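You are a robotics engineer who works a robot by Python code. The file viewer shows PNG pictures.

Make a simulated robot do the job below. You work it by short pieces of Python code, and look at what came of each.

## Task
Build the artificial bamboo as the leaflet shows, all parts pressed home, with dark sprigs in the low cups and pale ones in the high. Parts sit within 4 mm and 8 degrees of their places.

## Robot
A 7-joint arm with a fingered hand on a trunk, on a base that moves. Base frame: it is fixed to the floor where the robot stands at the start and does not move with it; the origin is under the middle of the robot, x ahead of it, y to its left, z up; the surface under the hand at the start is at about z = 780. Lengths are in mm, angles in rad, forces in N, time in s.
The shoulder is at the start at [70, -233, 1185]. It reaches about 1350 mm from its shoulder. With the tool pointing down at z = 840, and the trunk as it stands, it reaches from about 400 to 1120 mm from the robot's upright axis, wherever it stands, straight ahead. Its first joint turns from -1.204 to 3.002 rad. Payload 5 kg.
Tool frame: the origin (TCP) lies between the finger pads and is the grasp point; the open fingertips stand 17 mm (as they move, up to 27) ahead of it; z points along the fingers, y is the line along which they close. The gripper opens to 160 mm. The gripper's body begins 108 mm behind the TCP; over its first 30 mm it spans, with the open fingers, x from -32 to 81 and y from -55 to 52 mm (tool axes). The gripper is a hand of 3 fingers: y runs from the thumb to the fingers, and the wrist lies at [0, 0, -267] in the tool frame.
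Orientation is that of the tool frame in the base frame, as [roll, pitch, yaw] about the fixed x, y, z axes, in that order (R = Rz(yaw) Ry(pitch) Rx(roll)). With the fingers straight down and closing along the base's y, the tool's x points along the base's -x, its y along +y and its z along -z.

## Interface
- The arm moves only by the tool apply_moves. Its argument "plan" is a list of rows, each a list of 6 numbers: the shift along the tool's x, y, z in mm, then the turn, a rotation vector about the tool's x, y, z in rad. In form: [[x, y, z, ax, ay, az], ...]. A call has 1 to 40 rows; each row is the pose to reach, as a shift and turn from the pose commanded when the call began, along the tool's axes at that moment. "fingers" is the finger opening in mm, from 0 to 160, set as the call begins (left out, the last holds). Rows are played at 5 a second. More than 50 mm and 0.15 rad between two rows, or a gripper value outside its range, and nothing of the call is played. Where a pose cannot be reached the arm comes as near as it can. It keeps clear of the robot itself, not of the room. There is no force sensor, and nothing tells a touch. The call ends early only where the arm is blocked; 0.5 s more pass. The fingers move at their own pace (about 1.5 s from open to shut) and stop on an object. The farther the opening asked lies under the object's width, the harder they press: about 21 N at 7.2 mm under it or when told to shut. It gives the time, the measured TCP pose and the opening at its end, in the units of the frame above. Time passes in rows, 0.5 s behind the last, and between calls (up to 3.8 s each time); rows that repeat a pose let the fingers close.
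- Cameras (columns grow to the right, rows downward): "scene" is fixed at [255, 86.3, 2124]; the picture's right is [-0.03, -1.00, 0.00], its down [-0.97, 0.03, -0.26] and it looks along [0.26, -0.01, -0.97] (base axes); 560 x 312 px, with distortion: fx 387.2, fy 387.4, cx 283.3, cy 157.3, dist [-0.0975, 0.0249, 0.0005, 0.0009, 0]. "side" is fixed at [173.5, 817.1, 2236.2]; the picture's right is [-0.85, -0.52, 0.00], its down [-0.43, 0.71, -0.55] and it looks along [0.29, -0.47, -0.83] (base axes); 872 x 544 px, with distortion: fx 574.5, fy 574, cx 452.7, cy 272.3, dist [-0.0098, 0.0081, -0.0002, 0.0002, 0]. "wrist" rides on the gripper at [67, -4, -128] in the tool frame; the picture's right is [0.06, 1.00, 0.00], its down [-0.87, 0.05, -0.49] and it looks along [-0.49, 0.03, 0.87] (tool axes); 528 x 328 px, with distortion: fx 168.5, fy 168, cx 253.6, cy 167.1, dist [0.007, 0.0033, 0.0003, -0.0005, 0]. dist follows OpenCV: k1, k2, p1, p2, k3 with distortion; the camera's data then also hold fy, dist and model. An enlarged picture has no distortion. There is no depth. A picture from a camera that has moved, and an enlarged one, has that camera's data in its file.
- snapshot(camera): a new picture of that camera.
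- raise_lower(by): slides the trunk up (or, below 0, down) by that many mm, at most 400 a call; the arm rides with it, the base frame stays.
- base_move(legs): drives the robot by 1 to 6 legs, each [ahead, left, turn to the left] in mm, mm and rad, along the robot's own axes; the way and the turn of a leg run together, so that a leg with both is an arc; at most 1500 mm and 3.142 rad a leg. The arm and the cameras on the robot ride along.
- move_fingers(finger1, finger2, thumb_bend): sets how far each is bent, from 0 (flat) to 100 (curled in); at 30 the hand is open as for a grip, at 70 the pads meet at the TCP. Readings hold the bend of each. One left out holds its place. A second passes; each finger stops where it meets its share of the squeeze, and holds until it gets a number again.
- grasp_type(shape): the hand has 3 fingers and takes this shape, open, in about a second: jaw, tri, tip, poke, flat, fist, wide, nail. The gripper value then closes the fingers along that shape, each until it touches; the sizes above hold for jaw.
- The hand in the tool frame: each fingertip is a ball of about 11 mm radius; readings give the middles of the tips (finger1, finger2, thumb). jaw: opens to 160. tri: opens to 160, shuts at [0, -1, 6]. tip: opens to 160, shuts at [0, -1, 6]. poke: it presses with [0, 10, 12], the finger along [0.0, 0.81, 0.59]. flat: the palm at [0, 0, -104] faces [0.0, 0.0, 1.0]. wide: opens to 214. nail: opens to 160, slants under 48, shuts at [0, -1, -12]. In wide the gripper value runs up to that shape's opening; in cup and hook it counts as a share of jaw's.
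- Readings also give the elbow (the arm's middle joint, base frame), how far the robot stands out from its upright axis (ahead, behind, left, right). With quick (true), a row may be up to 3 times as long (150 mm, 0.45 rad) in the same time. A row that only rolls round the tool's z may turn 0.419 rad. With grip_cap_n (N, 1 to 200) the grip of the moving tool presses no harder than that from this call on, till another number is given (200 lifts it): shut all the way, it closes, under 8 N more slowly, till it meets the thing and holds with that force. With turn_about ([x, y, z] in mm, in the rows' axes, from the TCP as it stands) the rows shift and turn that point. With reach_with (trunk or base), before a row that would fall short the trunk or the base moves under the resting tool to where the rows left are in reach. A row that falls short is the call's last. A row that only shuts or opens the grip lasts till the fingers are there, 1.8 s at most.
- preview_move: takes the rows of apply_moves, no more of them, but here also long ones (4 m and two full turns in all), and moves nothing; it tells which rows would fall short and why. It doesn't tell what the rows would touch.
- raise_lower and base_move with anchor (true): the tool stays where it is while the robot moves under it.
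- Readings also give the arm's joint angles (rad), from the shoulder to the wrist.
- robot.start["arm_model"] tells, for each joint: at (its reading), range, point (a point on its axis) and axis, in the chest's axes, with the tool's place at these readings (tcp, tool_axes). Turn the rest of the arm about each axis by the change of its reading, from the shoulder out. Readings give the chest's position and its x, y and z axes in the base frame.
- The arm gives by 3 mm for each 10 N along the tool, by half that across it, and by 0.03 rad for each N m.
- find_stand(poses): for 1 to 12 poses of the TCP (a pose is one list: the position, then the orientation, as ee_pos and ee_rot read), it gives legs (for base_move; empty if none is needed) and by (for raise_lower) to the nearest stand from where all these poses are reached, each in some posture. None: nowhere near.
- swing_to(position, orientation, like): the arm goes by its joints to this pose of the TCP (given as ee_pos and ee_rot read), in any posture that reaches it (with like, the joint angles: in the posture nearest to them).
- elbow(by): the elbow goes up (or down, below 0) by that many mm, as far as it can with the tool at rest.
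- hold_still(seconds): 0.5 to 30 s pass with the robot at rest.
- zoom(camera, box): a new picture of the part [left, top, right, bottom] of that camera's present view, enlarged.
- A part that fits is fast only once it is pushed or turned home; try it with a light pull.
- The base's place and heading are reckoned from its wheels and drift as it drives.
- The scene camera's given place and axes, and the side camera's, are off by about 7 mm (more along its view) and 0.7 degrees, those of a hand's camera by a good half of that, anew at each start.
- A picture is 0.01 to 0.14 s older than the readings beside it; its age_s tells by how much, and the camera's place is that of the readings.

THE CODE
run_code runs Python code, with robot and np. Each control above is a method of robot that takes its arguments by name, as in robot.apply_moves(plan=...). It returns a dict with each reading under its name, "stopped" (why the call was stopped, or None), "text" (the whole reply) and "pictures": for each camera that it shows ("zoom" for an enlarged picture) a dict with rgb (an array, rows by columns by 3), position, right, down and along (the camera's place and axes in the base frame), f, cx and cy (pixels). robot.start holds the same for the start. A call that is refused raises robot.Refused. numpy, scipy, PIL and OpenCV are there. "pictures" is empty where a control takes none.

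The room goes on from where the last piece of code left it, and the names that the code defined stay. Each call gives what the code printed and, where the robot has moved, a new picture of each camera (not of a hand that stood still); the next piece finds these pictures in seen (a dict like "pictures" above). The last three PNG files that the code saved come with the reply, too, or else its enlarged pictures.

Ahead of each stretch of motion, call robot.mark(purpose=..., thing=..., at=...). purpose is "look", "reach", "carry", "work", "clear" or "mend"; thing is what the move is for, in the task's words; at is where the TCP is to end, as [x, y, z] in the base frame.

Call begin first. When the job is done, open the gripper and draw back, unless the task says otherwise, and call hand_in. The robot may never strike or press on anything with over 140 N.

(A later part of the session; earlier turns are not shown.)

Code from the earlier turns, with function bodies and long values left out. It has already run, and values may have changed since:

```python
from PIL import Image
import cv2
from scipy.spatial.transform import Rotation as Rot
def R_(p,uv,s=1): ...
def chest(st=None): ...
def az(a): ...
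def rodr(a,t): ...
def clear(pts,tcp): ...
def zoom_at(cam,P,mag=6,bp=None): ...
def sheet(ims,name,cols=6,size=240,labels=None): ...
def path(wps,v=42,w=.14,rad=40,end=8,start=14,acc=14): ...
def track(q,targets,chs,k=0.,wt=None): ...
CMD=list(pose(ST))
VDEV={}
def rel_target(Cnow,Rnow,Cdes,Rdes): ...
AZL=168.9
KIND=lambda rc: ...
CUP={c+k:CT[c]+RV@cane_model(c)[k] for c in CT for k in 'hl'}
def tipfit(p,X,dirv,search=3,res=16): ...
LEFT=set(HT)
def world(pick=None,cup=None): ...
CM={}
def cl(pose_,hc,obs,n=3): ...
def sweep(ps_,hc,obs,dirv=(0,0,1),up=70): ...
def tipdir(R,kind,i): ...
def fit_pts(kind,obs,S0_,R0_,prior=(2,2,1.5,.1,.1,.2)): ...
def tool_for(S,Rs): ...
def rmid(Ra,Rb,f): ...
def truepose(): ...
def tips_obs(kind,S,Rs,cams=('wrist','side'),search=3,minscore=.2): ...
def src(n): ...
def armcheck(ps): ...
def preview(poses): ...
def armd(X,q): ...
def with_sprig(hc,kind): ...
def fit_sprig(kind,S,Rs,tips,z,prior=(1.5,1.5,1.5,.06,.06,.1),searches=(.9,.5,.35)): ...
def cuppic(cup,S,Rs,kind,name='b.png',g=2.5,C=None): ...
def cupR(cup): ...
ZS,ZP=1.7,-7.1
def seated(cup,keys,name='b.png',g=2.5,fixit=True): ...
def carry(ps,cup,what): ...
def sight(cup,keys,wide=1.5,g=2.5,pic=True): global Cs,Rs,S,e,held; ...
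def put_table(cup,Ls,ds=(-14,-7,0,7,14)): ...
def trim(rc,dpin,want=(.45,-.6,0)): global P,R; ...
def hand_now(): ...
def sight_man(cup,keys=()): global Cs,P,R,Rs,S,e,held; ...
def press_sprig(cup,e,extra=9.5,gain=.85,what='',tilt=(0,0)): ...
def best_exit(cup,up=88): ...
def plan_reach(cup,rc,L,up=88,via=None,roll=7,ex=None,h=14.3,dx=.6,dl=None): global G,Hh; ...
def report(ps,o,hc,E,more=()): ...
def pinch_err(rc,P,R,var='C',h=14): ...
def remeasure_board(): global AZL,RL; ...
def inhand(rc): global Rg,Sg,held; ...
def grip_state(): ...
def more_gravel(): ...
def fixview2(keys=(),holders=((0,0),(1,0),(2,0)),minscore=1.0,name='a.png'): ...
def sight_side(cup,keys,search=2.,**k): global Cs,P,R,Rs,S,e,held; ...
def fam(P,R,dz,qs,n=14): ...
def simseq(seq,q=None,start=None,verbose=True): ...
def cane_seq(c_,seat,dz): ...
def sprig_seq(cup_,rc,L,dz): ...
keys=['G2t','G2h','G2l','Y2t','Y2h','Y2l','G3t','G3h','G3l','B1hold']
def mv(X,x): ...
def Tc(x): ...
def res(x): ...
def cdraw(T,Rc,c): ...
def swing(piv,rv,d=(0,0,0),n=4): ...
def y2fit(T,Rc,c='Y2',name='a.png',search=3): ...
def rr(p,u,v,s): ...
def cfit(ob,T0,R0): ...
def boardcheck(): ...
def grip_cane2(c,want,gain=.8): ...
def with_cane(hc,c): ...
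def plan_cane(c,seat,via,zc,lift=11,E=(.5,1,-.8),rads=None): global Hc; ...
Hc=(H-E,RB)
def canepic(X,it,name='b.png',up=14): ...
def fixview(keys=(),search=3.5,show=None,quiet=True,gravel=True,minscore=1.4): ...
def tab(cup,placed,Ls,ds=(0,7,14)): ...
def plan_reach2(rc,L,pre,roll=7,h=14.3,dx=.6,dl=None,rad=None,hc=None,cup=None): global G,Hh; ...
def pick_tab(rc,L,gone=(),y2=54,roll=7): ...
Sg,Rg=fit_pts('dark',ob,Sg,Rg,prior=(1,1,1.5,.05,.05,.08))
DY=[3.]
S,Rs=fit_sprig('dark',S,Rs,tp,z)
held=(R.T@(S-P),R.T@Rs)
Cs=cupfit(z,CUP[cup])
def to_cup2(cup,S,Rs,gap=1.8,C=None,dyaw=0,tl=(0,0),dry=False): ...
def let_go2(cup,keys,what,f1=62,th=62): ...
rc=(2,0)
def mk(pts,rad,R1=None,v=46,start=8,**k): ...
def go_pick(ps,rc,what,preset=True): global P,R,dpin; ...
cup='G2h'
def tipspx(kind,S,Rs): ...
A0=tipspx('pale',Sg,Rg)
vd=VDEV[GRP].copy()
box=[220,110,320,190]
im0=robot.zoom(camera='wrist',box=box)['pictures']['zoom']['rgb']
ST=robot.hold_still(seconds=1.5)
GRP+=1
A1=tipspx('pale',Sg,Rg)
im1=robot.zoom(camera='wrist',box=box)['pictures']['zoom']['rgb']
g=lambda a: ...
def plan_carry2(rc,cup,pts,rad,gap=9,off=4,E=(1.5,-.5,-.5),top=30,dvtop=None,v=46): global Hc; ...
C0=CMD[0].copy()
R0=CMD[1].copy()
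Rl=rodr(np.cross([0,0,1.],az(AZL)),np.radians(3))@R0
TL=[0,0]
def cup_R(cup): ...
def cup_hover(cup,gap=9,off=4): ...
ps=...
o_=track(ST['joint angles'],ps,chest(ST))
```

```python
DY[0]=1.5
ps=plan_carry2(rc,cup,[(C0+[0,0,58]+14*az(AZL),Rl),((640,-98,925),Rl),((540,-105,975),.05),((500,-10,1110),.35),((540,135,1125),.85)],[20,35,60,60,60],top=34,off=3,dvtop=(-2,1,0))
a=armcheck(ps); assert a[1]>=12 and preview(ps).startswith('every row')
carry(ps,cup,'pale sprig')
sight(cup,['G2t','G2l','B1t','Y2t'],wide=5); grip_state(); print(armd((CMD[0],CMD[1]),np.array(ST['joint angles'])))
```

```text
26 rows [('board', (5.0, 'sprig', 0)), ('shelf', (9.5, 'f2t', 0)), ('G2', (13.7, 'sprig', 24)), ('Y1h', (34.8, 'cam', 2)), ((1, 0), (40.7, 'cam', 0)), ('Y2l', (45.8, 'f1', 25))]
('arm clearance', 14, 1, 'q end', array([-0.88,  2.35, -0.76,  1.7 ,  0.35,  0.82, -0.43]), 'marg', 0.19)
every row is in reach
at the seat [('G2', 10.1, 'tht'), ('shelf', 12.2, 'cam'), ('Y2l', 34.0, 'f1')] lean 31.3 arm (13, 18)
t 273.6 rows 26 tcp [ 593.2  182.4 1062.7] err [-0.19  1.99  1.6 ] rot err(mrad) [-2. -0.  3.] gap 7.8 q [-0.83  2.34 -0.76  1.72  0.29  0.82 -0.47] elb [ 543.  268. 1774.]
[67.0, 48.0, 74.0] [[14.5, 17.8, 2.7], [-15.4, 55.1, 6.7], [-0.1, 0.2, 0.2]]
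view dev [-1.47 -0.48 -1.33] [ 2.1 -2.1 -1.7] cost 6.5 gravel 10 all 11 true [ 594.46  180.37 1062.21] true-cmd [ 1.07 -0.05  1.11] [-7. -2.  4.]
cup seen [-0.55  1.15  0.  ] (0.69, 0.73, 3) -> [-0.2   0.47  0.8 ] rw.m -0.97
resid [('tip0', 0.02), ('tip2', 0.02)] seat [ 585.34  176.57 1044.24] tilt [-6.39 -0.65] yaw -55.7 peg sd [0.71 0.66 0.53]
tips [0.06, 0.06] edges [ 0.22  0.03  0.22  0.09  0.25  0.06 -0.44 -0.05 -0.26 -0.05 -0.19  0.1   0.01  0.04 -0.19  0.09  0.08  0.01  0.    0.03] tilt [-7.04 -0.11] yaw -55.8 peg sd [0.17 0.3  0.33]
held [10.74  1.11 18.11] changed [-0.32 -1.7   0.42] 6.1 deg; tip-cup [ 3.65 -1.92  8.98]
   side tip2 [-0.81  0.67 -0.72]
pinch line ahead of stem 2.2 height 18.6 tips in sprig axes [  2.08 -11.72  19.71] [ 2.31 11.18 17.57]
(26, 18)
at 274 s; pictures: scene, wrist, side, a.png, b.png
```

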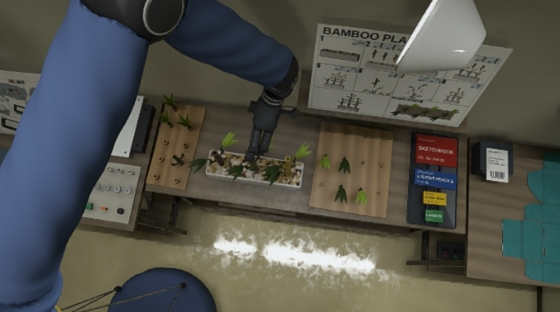

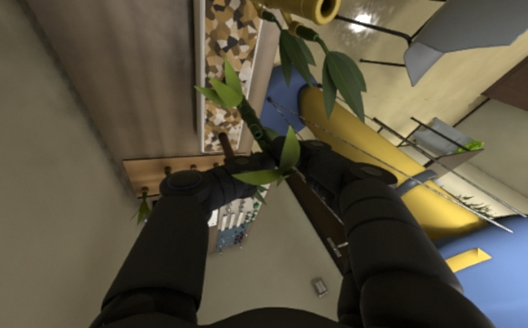

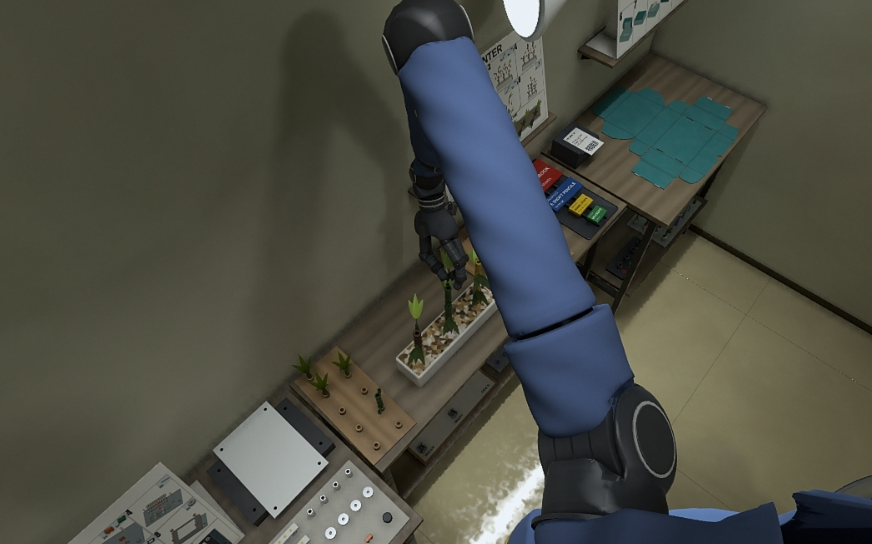

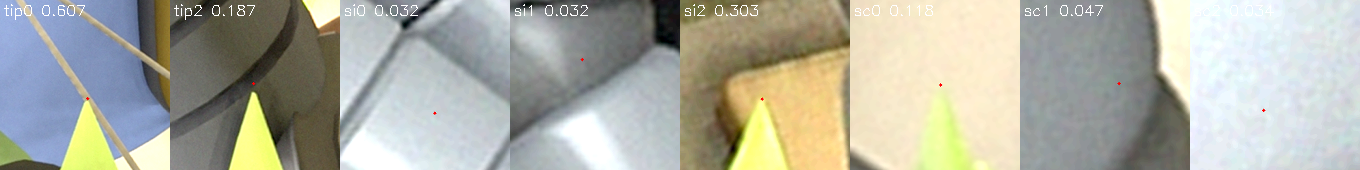

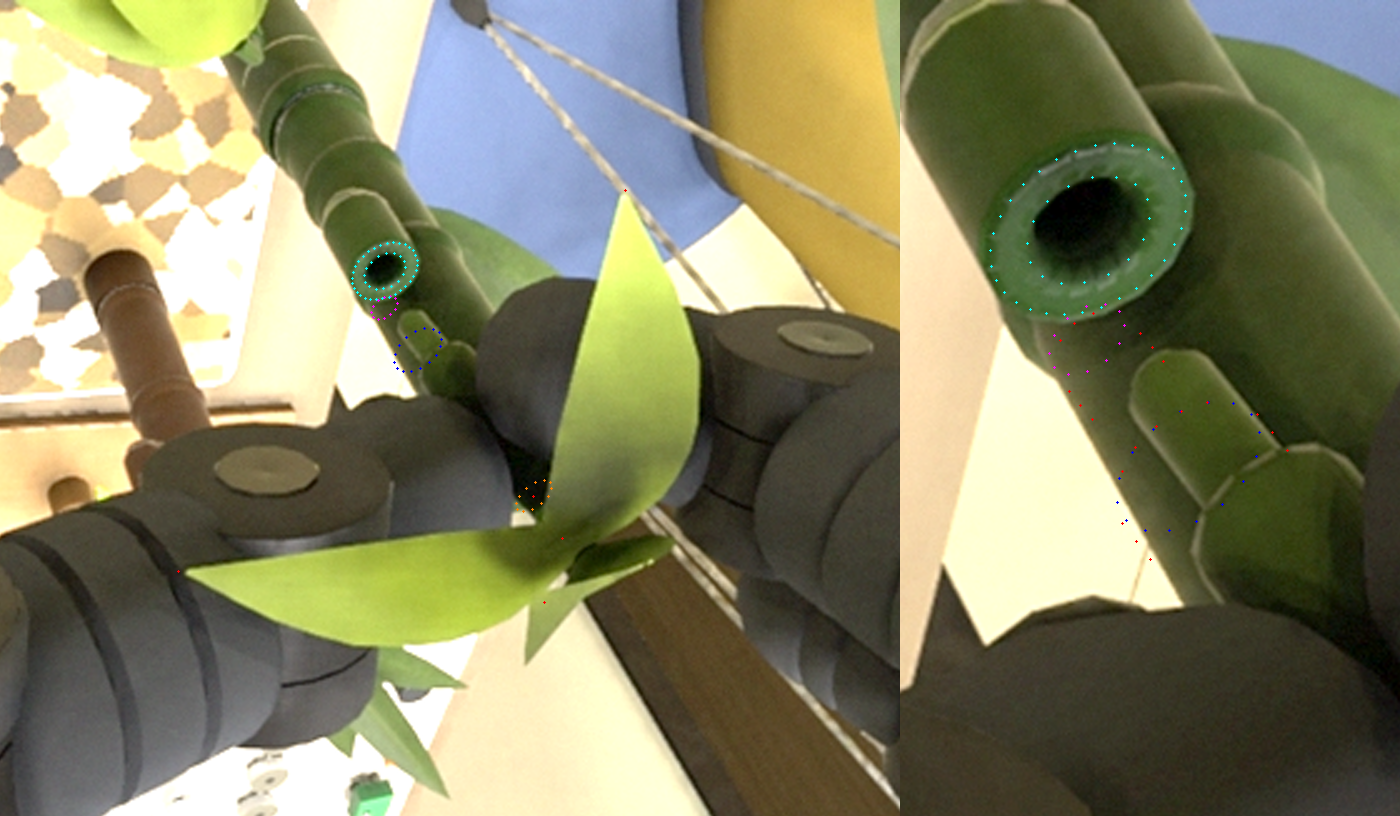

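```python
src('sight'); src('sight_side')
print(ZP,ZS,CM['pale'], held, sight.h0)
P,R=truepose(); print(P, CUP['G2h'])
cuppic(cup,S,Rs,'pale',C=Cs)
```

```text
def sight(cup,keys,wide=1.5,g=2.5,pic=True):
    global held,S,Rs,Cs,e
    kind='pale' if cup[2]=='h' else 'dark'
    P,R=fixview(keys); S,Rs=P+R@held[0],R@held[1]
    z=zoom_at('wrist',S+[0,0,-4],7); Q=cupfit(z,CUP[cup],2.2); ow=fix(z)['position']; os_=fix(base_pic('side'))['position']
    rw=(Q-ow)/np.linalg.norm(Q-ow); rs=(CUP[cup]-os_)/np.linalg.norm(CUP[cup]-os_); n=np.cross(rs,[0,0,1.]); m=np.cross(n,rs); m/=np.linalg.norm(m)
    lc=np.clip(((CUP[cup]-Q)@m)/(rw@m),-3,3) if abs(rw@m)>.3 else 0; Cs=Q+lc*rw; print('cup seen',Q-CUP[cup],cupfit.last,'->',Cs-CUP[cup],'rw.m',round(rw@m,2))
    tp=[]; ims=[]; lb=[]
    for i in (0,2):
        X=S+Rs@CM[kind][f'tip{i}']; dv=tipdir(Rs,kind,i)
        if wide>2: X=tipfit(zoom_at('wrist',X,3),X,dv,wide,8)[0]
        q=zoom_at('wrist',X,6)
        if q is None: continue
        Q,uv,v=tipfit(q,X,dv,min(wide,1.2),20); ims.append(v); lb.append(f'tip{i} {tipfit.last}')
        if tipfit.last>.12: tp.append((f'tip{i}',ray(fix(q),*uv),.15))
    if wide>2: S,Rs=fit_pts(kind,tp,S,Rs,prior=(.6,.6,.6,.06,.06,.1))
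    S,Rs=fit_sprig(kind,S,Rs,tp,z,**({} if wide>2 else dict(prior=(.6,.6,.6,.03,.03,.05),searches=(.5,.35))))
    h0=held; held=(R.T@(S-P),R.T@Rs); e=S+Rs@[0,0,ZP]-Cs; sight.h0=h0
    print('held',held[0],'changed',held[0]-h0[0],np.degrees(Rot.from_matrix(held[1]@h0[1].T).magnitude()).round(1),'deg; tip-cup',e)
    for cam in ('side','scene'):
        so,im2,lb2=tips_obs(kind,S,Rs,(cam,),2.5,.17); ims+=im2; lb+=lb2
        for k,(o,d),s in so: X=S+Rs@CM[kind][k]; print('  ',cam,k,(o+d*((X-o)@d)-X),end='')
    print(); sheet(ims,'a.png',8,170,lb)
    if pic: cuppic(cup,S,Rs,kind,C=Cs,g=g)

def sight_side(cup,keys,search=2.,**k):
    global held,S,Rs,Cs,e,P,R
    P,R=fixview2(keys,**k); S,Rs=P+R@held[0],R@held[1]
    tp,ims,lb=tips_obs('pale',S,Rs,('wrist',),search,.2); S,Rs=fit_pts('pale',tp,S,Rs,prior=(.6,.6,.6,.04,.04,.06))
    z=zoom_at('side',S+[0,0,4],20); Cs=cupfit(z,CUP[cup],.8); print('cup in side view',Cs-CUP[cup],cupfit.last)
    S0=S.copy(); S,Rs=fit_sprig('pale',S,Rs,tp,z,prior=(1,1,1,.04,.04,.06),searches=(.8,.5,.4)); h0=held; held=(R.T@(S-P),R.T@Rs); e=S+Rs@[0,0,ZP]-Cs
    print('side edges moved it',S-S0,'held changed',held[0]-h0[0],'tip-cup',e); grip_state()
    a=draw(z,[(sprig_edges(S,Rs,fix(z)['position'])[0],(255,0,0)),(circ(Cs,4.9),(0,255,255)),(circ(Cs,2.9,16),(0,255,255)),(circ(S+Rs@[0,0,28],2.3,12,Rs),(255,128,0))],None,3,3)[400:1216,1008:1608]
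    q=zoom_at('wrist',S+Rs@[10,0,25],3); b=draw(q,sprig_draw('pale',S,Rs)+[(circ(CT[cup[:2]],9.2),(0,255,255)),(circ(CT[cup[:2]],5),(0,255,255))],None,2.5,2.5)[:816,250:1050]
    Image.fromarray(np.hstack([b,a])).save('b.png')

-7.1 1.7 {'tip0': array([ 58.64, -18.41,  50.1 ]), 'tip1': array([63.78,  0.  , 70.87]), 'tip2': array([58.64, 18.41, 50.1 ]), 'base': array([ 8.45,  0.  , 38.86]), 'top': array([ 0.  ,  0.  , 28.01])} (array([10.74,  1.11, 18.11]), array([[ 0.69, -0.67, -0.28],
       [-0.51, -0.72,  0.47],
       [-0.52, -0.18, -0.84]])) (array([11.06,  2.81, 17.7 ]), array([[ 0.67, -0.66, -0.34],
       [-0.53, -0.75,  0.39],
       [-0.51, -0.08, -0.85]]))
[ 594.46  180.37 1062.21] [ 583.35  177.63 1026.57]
at 274 s; pictures: b.png
```

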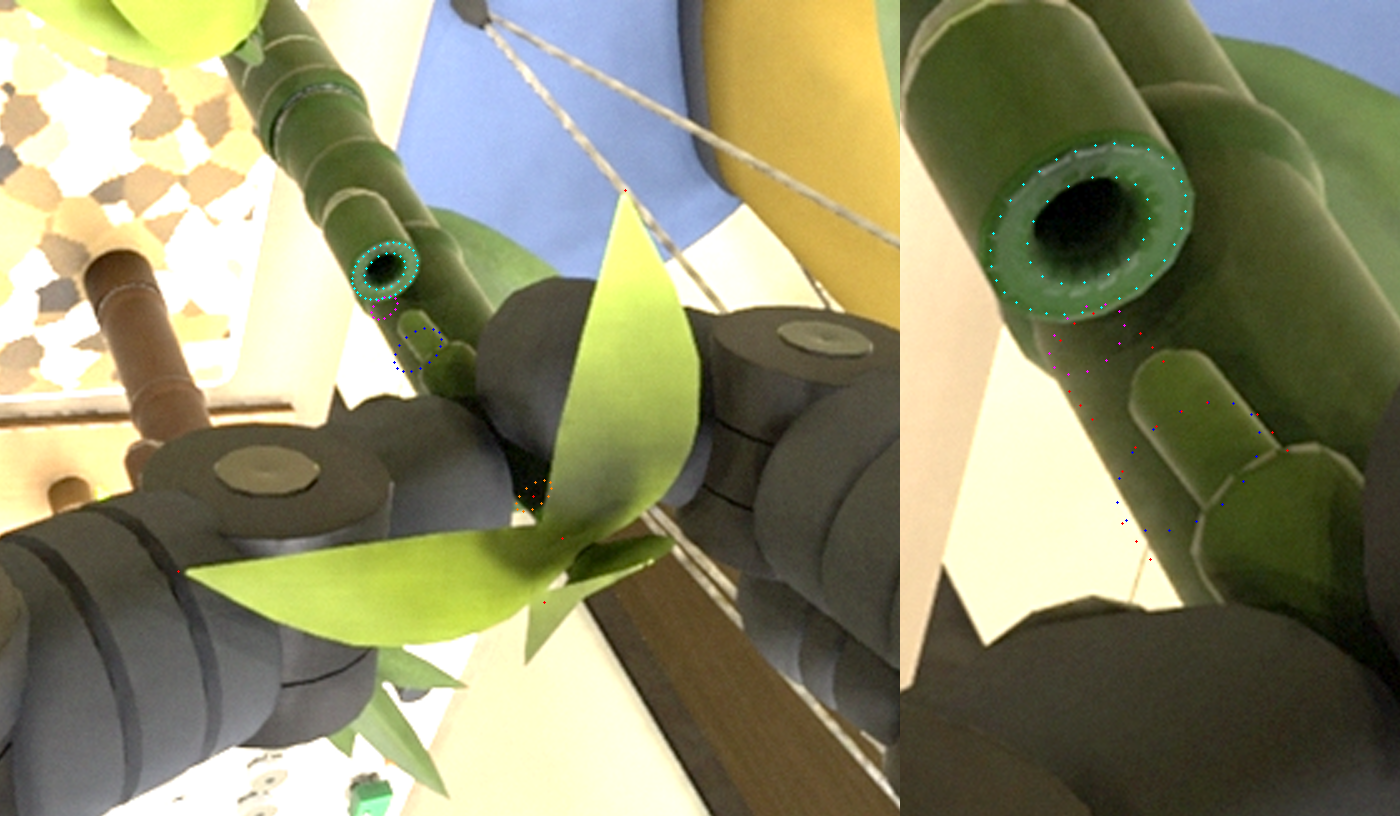

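```python
P,R=truepose(); q=cuppic.q; z=cuppic.z; h0=sight.h0
tp=[('tip0',R_(q,(626+200,190),2.5),.15),('tip2',R_(q,(185+200,573),2.5),.15)]
pg=[((0,0,ZP),R_(z,(1167-900+410,388),2.5),.3)]
S,Rs=fit_pts('pale',tp+pg,P+R@h0[0],R@h0[1],prior=(2,2,2,.2,.2,.2))
zz=zoom_at('wrist',S+[0,0,-4],7); S,Rs=fit_sprig('pale',S,Rs,tp,zz)
held=(R.T@(S-P),R.T@Rs); e=S+Rs@[0,0,ZP]-Cs; print('held',held[0],'chg',held[0]-h0[0],np.degrees(Rot.from_matrix(held[1]@h0[1].T).magnitude()),'e',e); grip_state()
ims=[];lb=[]
for cam in ('side','scene'):
    so,im2,lb2=tips_obs('pale',S,Rs,(cam,),3,.17); ims+=im2; lb+=lb2
    for k,(o,d),s in so: X=S+Rs@CM['pale'][k]; print('  ',cam,k,(o+d*((X-o)@d)-X))
sheet(ims,'a.png',6,220,lb)
cuppic(cup,S,Rs,'pale',C=Cs)
```

```text
resid [('tip0', 0.0), ('tip2', 0.0), ('pt', 0.03)] seat [ 583.24  177.51 1045.59] tilt [-5.55 -2.05] yaw -54.6 peg sd [0.32 0.39 0.38]
tips [0.06, 0.06] edges [ 0.17  0.09  0.2   0.09  0.17  0.09 -0.1   0.12  0.08  0.22  0.08 -0.05  0.34  0.3   0.15 -0.05 -0.17 -0.06 -0.15 -0.24] tilt [-5.63 -1.86] yaw -54.5 peg sd [0.17 0.31 0.32]
held [ 9.5   4.34 17.4 ] chg [-1.55  1.53 -0.3 ] 5.998468907270358 e [ 0.86 -0.74 11.13]
pinch line ahead of stem 3.7 height 16.3 tips in sprig axes [  3.33 -10.47  17.36] [ 4.07 12.42 15.31]
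   side tip2 [-0.55  0.5  -0.52]
at 274 s; pictures: a.png, b.png
```

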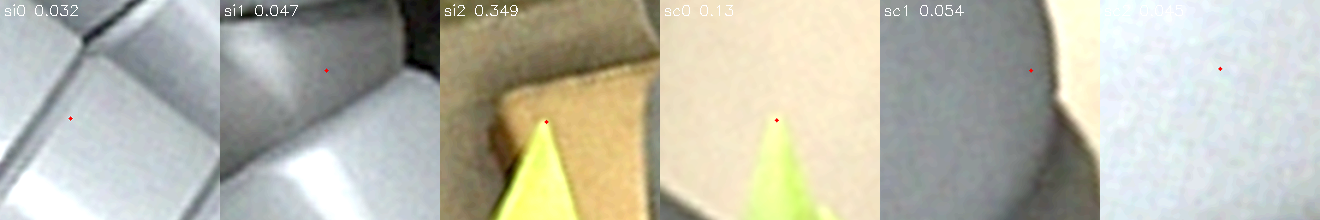

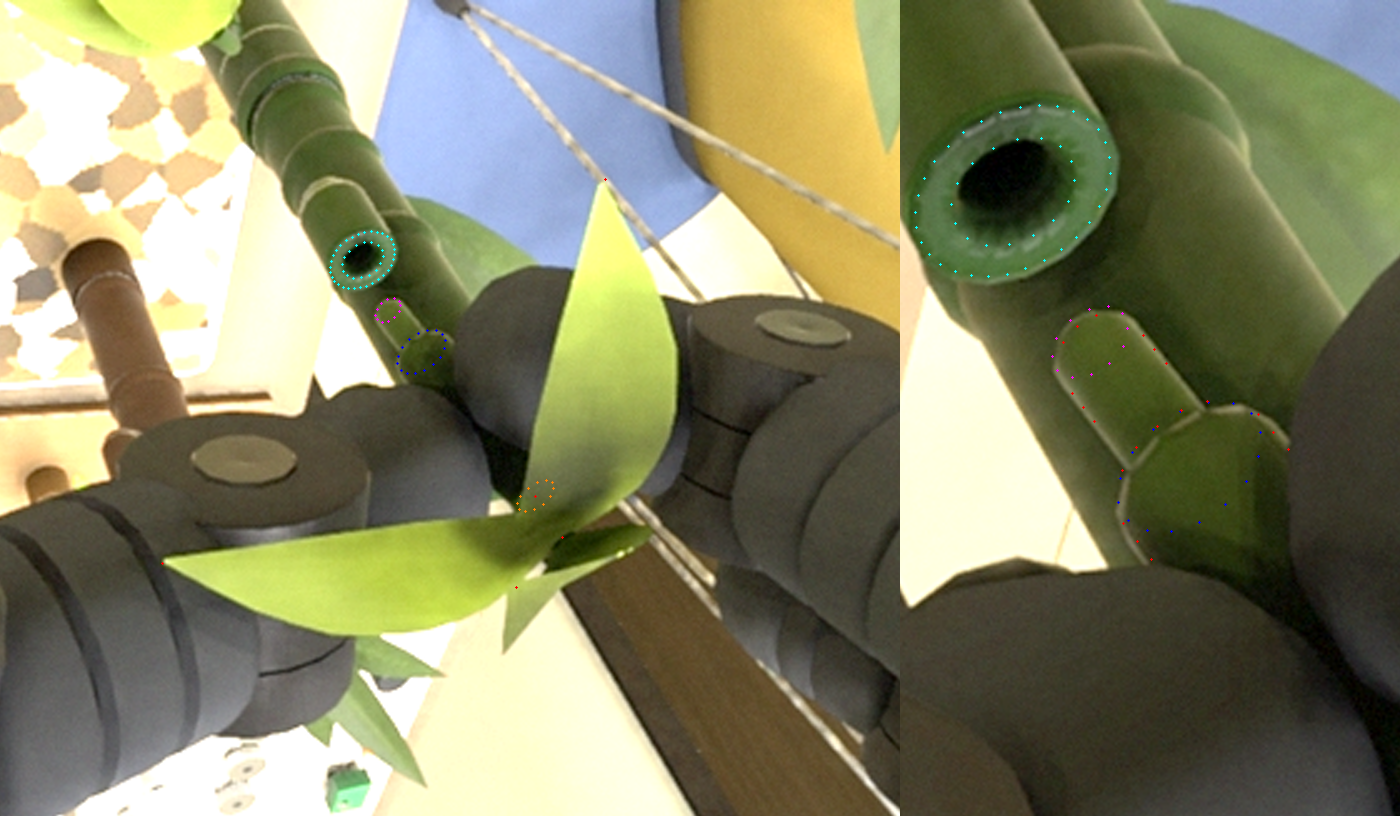

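```python
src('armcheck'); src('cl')
for tl in ((0,-2),(0,-3),(1,-3),(2,-2)):
    print(tl); to_cup2(cup,S,Rs,2.0,Cs,dyaw=1.5,tl=tl,dry=True)
    Rd=rodr([0,0,1],np.radians(1.5))@cupR(cup)@Rot.from_rotvec(np.radians([tl[0],tl[1],0])).as_matrix()
    t=rel_target(S,Rs,Cs+[0,0,2.]-Rd@[0,0,ZP],Rd)
    o={k:v for k,v in world(None,cup).items() if isinstance(k,str)}
    L=[(t[0]-[0,0,x],t[1]) for x in (0,6,11,15)]
    print('  seat',[cl((p+P-CMD[0],r),hand_now(),o,2) for p,r in L],armcheck(L), np.degrees(np.arccos(-t[1][2,2])))
```

```text
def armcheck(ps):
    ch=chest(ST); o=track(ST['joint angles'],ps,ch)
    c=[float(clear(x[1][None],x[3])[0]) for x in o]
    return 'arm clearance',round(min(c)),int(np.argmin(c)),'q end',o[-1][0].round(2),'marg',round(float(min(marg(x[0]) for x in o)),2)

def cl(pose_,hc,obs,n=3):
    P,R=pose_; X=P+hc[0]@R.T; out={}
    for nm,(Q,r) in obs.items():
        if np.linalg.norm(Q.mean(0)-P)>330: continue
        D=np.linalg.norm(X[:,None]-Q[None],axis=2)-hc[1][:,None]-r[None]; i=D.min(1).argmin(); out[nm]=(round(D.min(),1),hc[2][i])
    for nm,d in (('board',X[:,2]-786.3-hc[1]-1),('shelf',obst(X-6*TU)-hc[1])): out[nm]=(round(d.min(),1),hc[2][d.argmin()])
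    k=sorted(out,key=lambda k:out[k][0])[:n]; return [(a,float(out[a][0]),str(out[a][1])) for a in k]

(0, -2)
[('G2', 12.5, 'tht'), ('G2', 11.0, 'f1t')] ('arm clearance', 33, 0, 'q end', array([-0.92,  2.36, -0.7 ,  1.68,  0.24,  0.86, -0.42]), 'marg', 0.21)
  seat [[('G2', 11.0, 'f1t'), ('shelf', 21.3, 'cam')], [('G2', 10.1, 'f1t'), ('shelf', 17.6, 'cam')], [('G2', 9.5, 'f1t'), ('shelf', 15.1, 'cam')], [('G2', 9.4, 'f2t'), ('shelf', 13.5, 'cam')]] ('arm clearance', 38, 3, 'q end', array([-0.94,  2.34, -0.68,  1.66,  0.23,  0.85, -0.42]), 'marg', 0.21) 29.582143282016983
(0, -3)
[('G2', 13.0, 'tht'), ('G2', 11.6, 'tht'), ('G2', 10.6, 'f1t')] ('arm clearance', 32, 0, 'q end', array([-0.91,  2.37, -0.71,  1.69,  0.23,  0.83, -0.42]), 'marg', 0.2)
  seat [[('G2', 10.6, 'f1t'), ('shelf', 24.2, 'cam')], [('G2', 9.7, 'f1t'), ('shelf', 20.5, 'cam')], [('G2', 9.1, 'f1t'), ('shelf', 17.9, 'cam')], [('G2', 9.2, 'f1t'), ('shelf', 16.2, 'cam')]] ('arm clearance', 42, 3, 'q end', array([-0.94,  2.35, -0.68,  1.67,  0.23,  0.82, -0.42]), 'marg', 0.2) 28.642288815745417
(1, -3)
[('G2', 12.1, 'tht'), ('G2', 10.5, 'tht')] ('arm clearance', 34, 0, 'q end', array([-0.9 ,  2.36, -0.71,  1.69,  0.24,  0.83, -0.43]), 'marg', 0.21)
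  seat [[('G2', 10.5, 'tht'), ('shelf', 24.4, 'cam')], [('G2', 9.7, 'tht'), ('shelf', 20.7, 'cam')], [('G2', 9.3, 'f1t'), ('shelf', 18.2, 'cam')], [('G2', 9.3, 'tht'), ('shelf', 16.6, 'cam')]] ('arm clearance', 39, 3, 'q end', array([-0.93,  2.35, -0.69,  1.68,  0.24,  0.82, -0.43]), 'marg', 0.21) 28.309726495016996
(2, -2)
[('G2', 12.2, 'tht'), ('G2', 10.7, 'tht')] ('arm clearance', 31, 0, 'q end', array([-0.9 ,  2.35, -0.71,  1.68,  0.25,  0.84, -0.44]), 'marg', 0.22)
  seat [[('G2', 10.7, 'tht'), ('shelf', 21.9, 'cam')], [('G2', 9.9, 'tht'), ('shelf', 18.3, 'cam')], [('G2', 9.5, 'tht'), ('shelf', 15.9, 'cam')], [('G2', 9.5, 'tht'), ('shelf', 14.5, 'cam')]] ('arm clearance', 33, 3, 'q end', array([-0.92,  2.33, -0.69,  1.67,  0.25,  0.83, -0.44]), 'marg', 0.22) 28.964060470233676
at 274 s; pictures: scene, wrist, side
```

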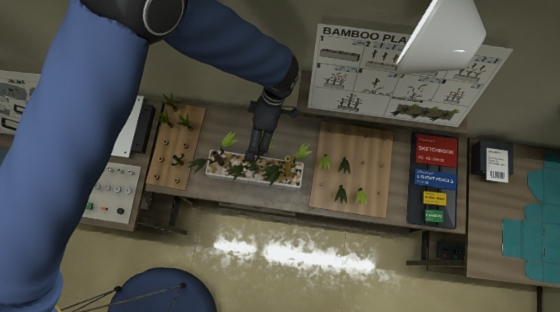

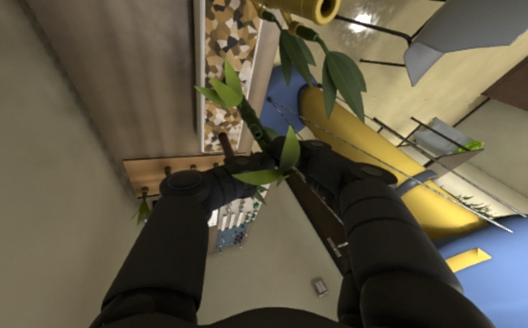

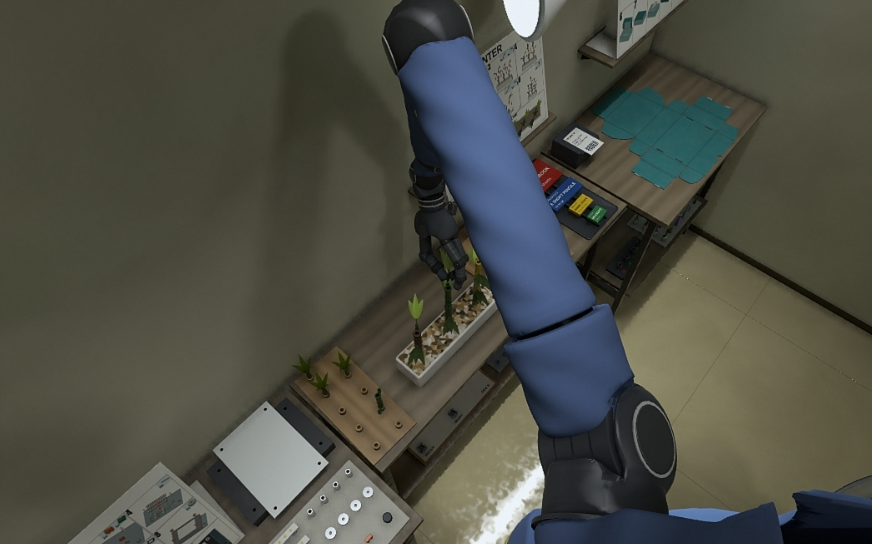

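```python
to_cup2(cup,S,Rs,2.0,Cs,dyaw=1.5,tl=(0,-2))
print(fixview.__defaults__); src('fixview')
try: print(keys)
except Exception as ex_: print(ex_)
```

```text
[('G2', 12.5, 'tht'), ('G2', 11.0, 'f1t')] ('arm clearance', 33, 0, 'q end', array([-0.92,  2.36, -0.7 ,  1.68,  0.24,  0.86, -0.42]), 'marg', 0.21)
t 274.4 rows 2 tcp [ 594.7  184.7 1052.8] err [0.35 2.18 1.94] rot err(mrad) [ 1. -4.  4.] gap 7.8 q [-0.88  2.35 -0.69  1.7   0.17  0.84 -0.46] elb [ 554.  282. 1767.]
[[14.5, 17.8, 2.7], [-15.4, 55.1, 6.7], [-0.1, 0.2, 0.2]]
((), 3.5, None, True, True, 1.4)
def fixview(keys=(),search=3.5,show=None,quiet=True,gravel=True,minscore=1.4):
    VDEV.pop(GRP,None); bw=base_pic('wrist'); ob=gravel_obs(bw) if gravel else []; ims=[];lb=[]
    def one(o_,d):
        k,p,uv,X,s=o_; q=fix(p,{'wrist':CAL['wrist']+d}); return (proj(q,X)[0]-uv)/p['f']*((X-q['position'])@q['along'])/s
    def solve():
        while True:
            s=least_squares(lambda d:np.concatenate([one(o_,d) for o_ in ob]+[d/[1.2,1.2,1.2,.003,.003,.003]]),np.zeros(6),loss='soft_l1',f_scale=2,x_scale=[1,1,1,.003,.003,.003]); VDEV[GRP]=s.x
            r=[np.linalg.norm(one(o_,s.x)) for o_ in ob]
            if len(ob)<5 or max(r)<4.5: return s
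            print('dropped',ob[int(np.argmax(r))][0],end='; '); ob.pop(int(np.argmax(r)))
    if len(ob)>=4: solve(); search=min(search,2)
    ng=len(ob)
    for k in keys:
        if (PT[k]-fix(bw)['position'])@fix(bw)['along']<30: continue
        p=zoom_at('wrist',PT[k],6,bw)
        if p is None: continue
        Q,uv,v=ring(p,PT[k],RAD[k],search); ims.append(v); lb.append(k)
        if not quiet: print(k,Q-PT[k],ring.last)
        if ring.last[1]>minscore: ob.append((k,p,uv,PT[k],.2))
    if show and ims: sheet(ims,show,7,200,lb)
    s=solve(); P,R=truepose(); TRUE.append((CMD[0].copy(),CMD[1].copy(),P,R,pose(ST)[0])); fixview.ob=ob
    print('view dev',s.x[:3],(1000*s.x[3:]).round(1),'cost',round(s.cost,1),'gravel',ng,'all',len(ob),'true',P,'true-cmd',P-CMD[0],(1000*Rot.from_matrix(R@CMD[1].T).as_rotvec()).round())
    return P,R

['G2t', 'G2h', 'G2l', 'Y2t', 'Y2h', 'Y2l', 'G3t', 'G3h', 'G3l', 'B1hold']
at 274 s; pictures: scene, wrist, side
```

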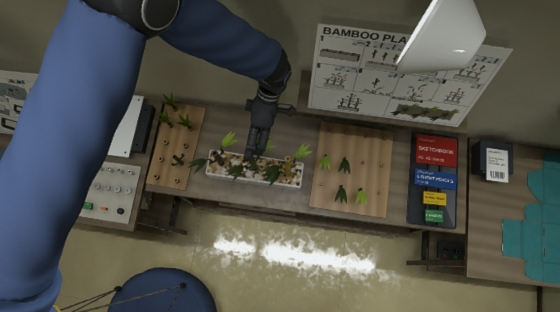

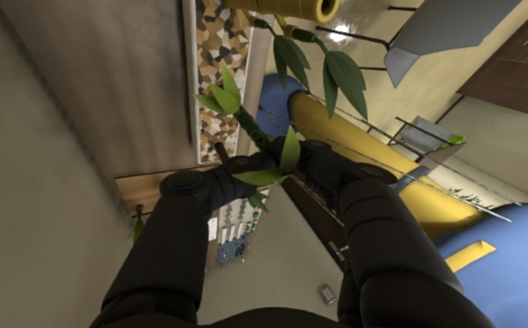

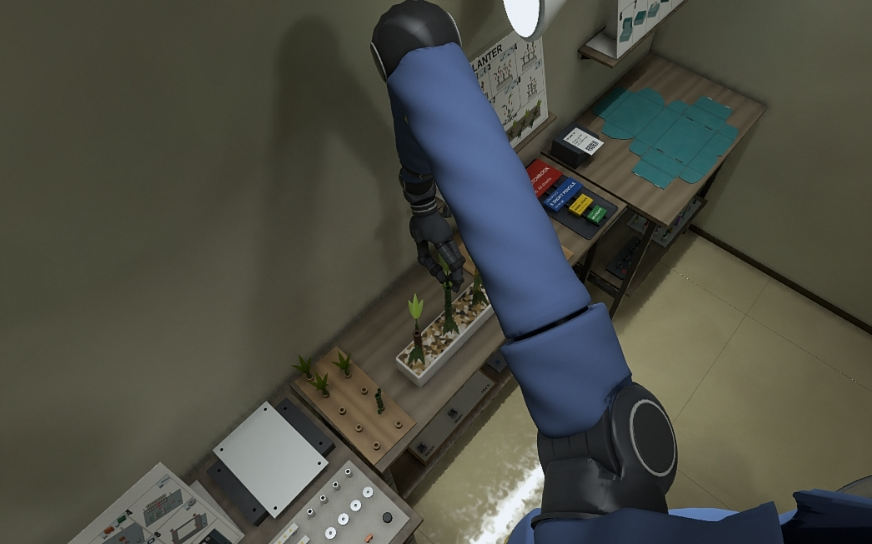

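```python
sight(cup,['Y2t','B1t'])
```

```text
view dev [-1.59 -0.44 -2.53] [ 2.3 -1.8 -0.2] cost 8.9 gravel 11 all 11 true [ 595.56  182.57 1052.29] true-cmd [1.21 0.05 1.43] [-6. -4.  6.]
cup seen [-0.6   1.25  0.  ] (0.56, 0.56, 3) -> [-0.15  0.53  0.84] rw.m -0.97
tips [0.01, 0.04] edges [ 0.11 -0.15  0.08  0.18  0.11  0.21  0.15  0.21 -0.03  0.02 -0.03 -0.    0.21  0.31  0.22 -0.12 -0.23 -0.1  -0.23 -0.05] tilt [-1.26  1.29] yaw -54.6 peg sd [0.16 0.25 0.27]
held [ 9.45  4.29 17.08] changed [-0.05 -0.05 -0.32] 0.3 deg; tip-cup [0.32 0.02 2.52]
at 274 s; pictures: a.png, b.png
```

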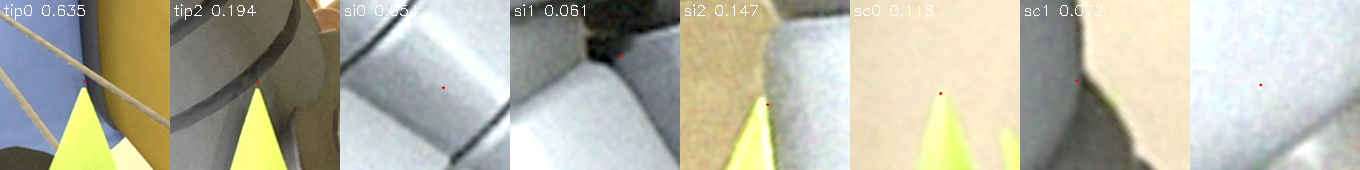

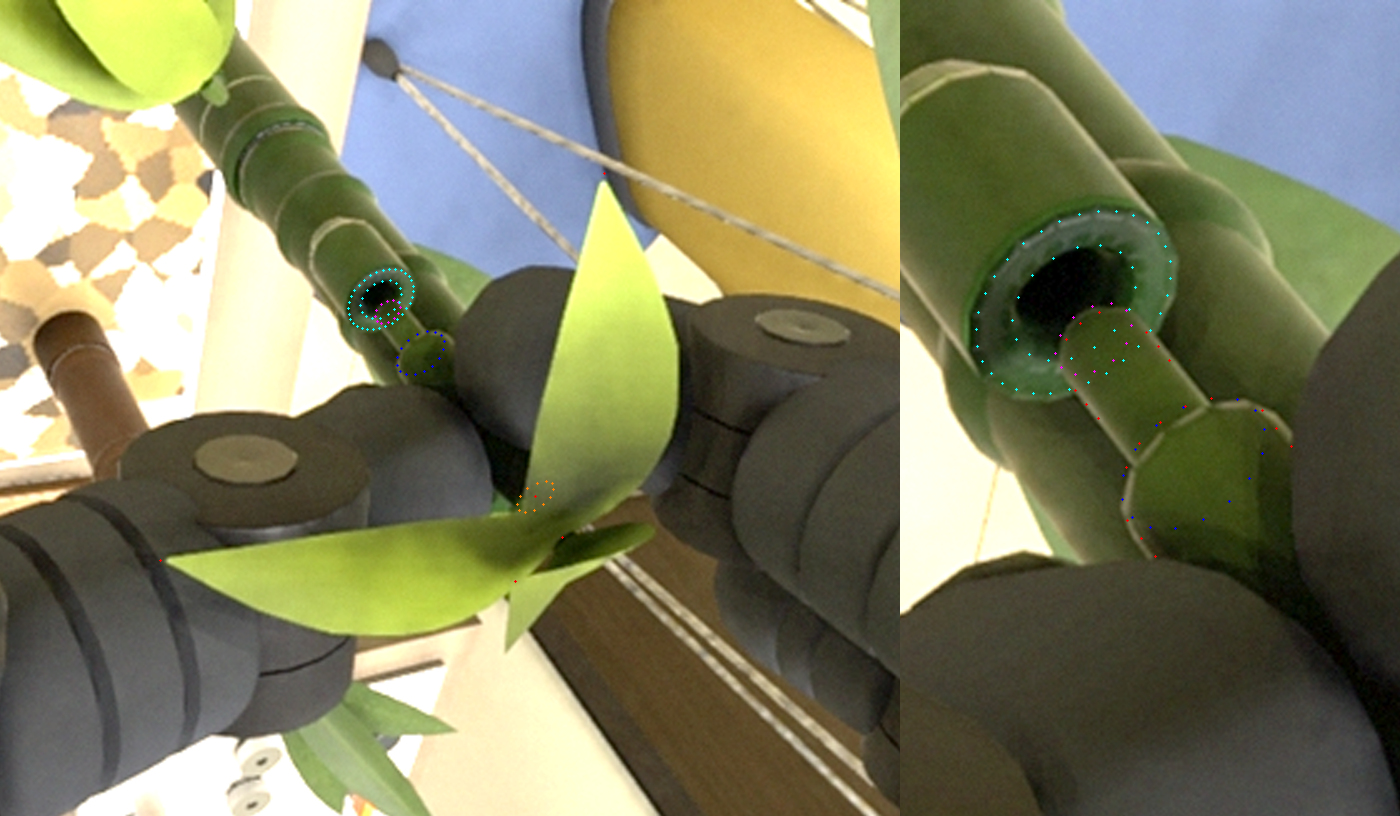

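```python
press_sprig(cup,e,what='pale sprig into the high cup of the middle green cane',tilt=np.degrees(Rs[:2,2]))
S_,R_s=seated(cup,['Y2t','B1t'])
```

```text
t 276.3 rows 7 tcp [ 592.6  183.6 1037.1] err [-0.63  0.67  7.06] rot err(mrad) [-4.  5.  6.] gap 8.2 q [-0.89  2.31 -0.64  1.68  0.08  0.84 -0.5 ] elb [ 548.  261. 1754.]
[69.0, 48.0, 74.0] [[14.9, 15.8, 1.3], [-15.4, 55.1, 6.7], [0.2, -0.6, -4.4]]
view dev [-1.65 -0.43 -2.53] [ 1.8  0.2 -1. ] cost 8.2 gravel 10 all 11 true [ 594.09  182.1  1036.75] true-cmd [ 0.86 -0.83  6.71] [-7.  1.  8.]
resid [('tip0', 0.0), ('pt', 0.0)] seat [ 583.35  177.63 1024.91] tilt [0.   0.11] yaw -54.3 peg sd [0.32 0.24 1.77]
shoulder over cup 0.04 lean toward leaf -0.1 hand past seat 3.35
at 276 s; pictures: scene, wrist, side, a.png, b.png
```

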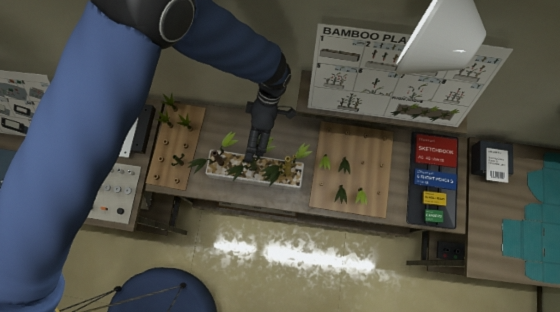

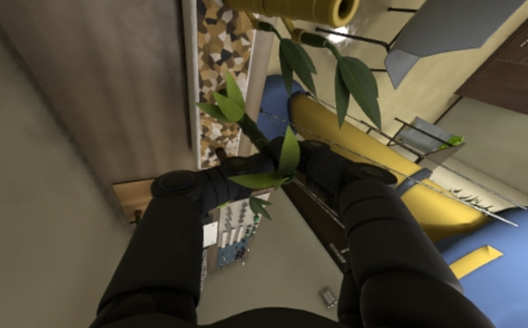

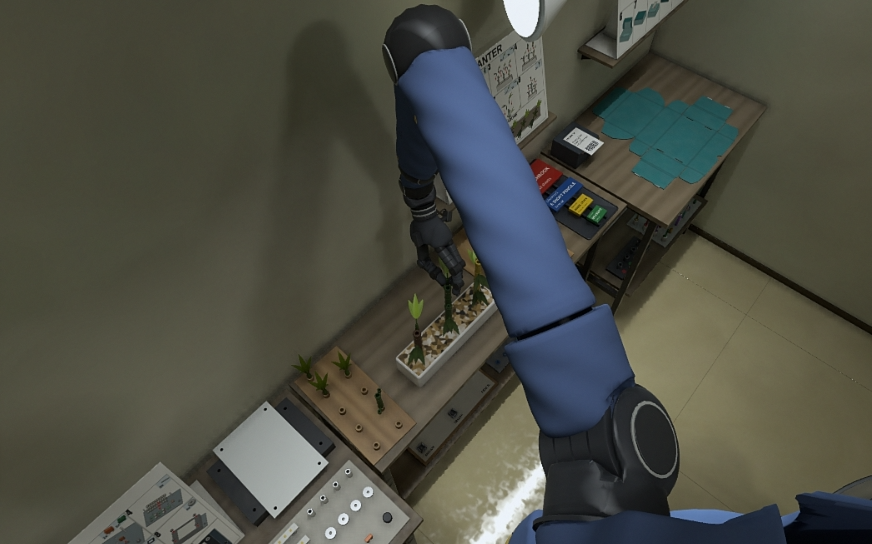

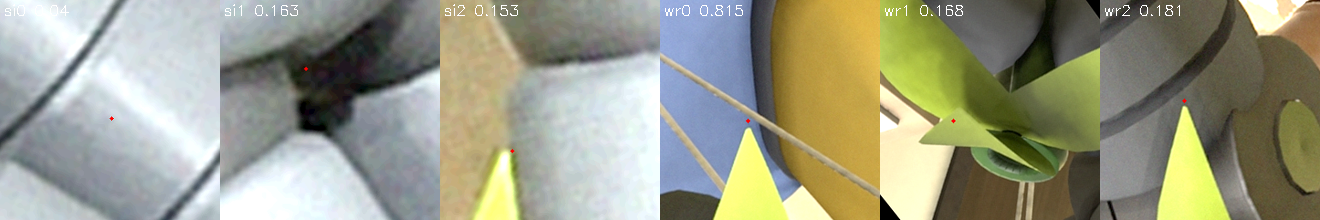

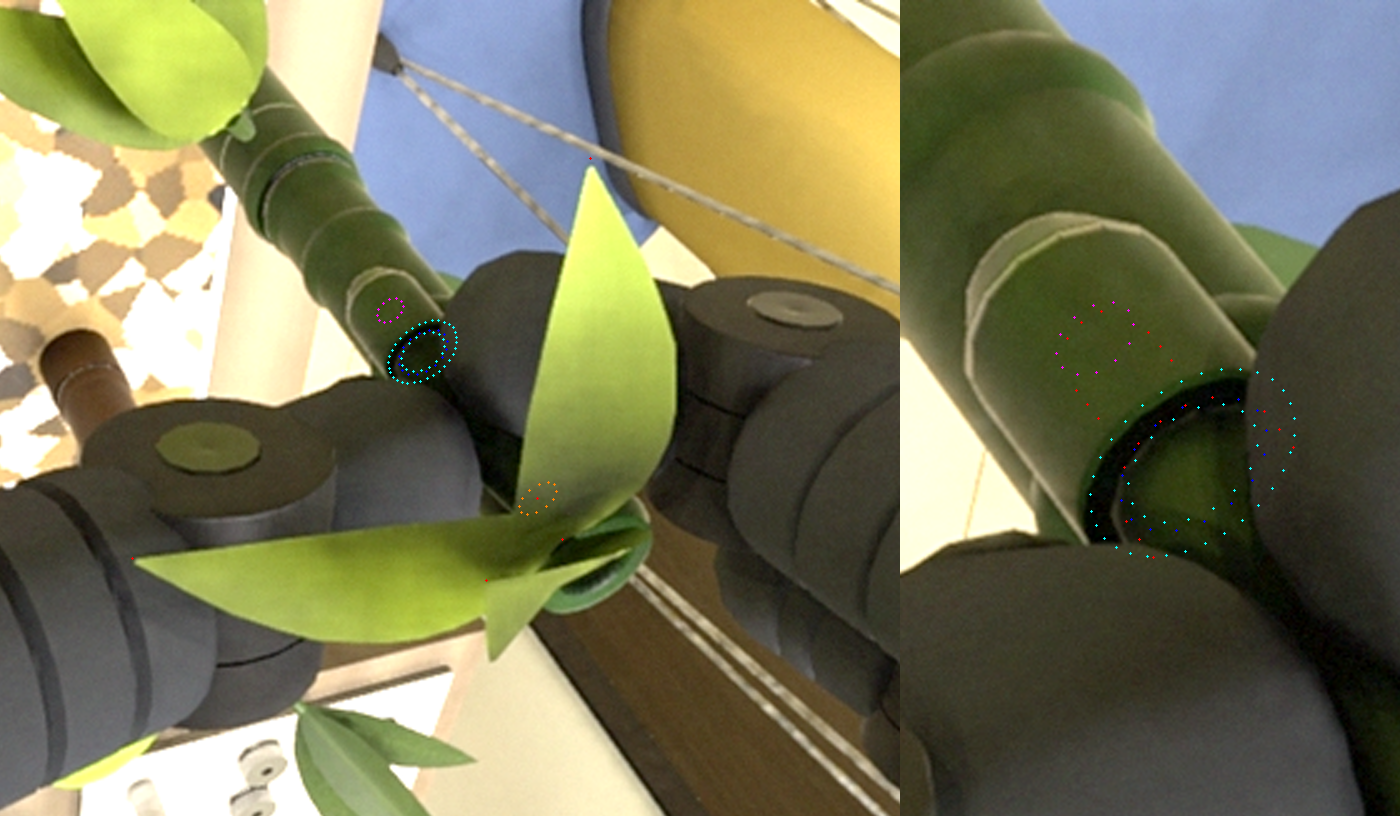

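```python
S_,R_s=let_go2(cup,['Y2t','B1t'],'pale sprig in the high cup of the middle green cane')
```

```text
bend [64.0, 48.0, 61.0] tips [[15.3, 24.1, 4.4], [-15.4, 55.1, 6.7], [-0.2, -27.6, 4.6]] gap 39.5
view dev [-0.6   0.02 -2.46] [ 1.3 -1.1 -1.9] cost 10.4 gravel 9 all 11 true [ 594.62  182.75 1029.98] true-cmd [ 1.39 -0.18 -0.06] [-4. -5.  6.]
resid [('tip0', 0.02), ('tip2', 0.18), ('tip1', 0.88), ('pt', 0.06)] seat [ 583.36  177.65 1023.36] tilt [-1.46  0.57] yaw -54.1 peg sd [0.23 0.21 0.53]
shoulder over cup -1.51 lean toward leaf -1.3 hand past seat 8.65
at 278 s; pictures: scene, wrist, side, a.png, b.png
```

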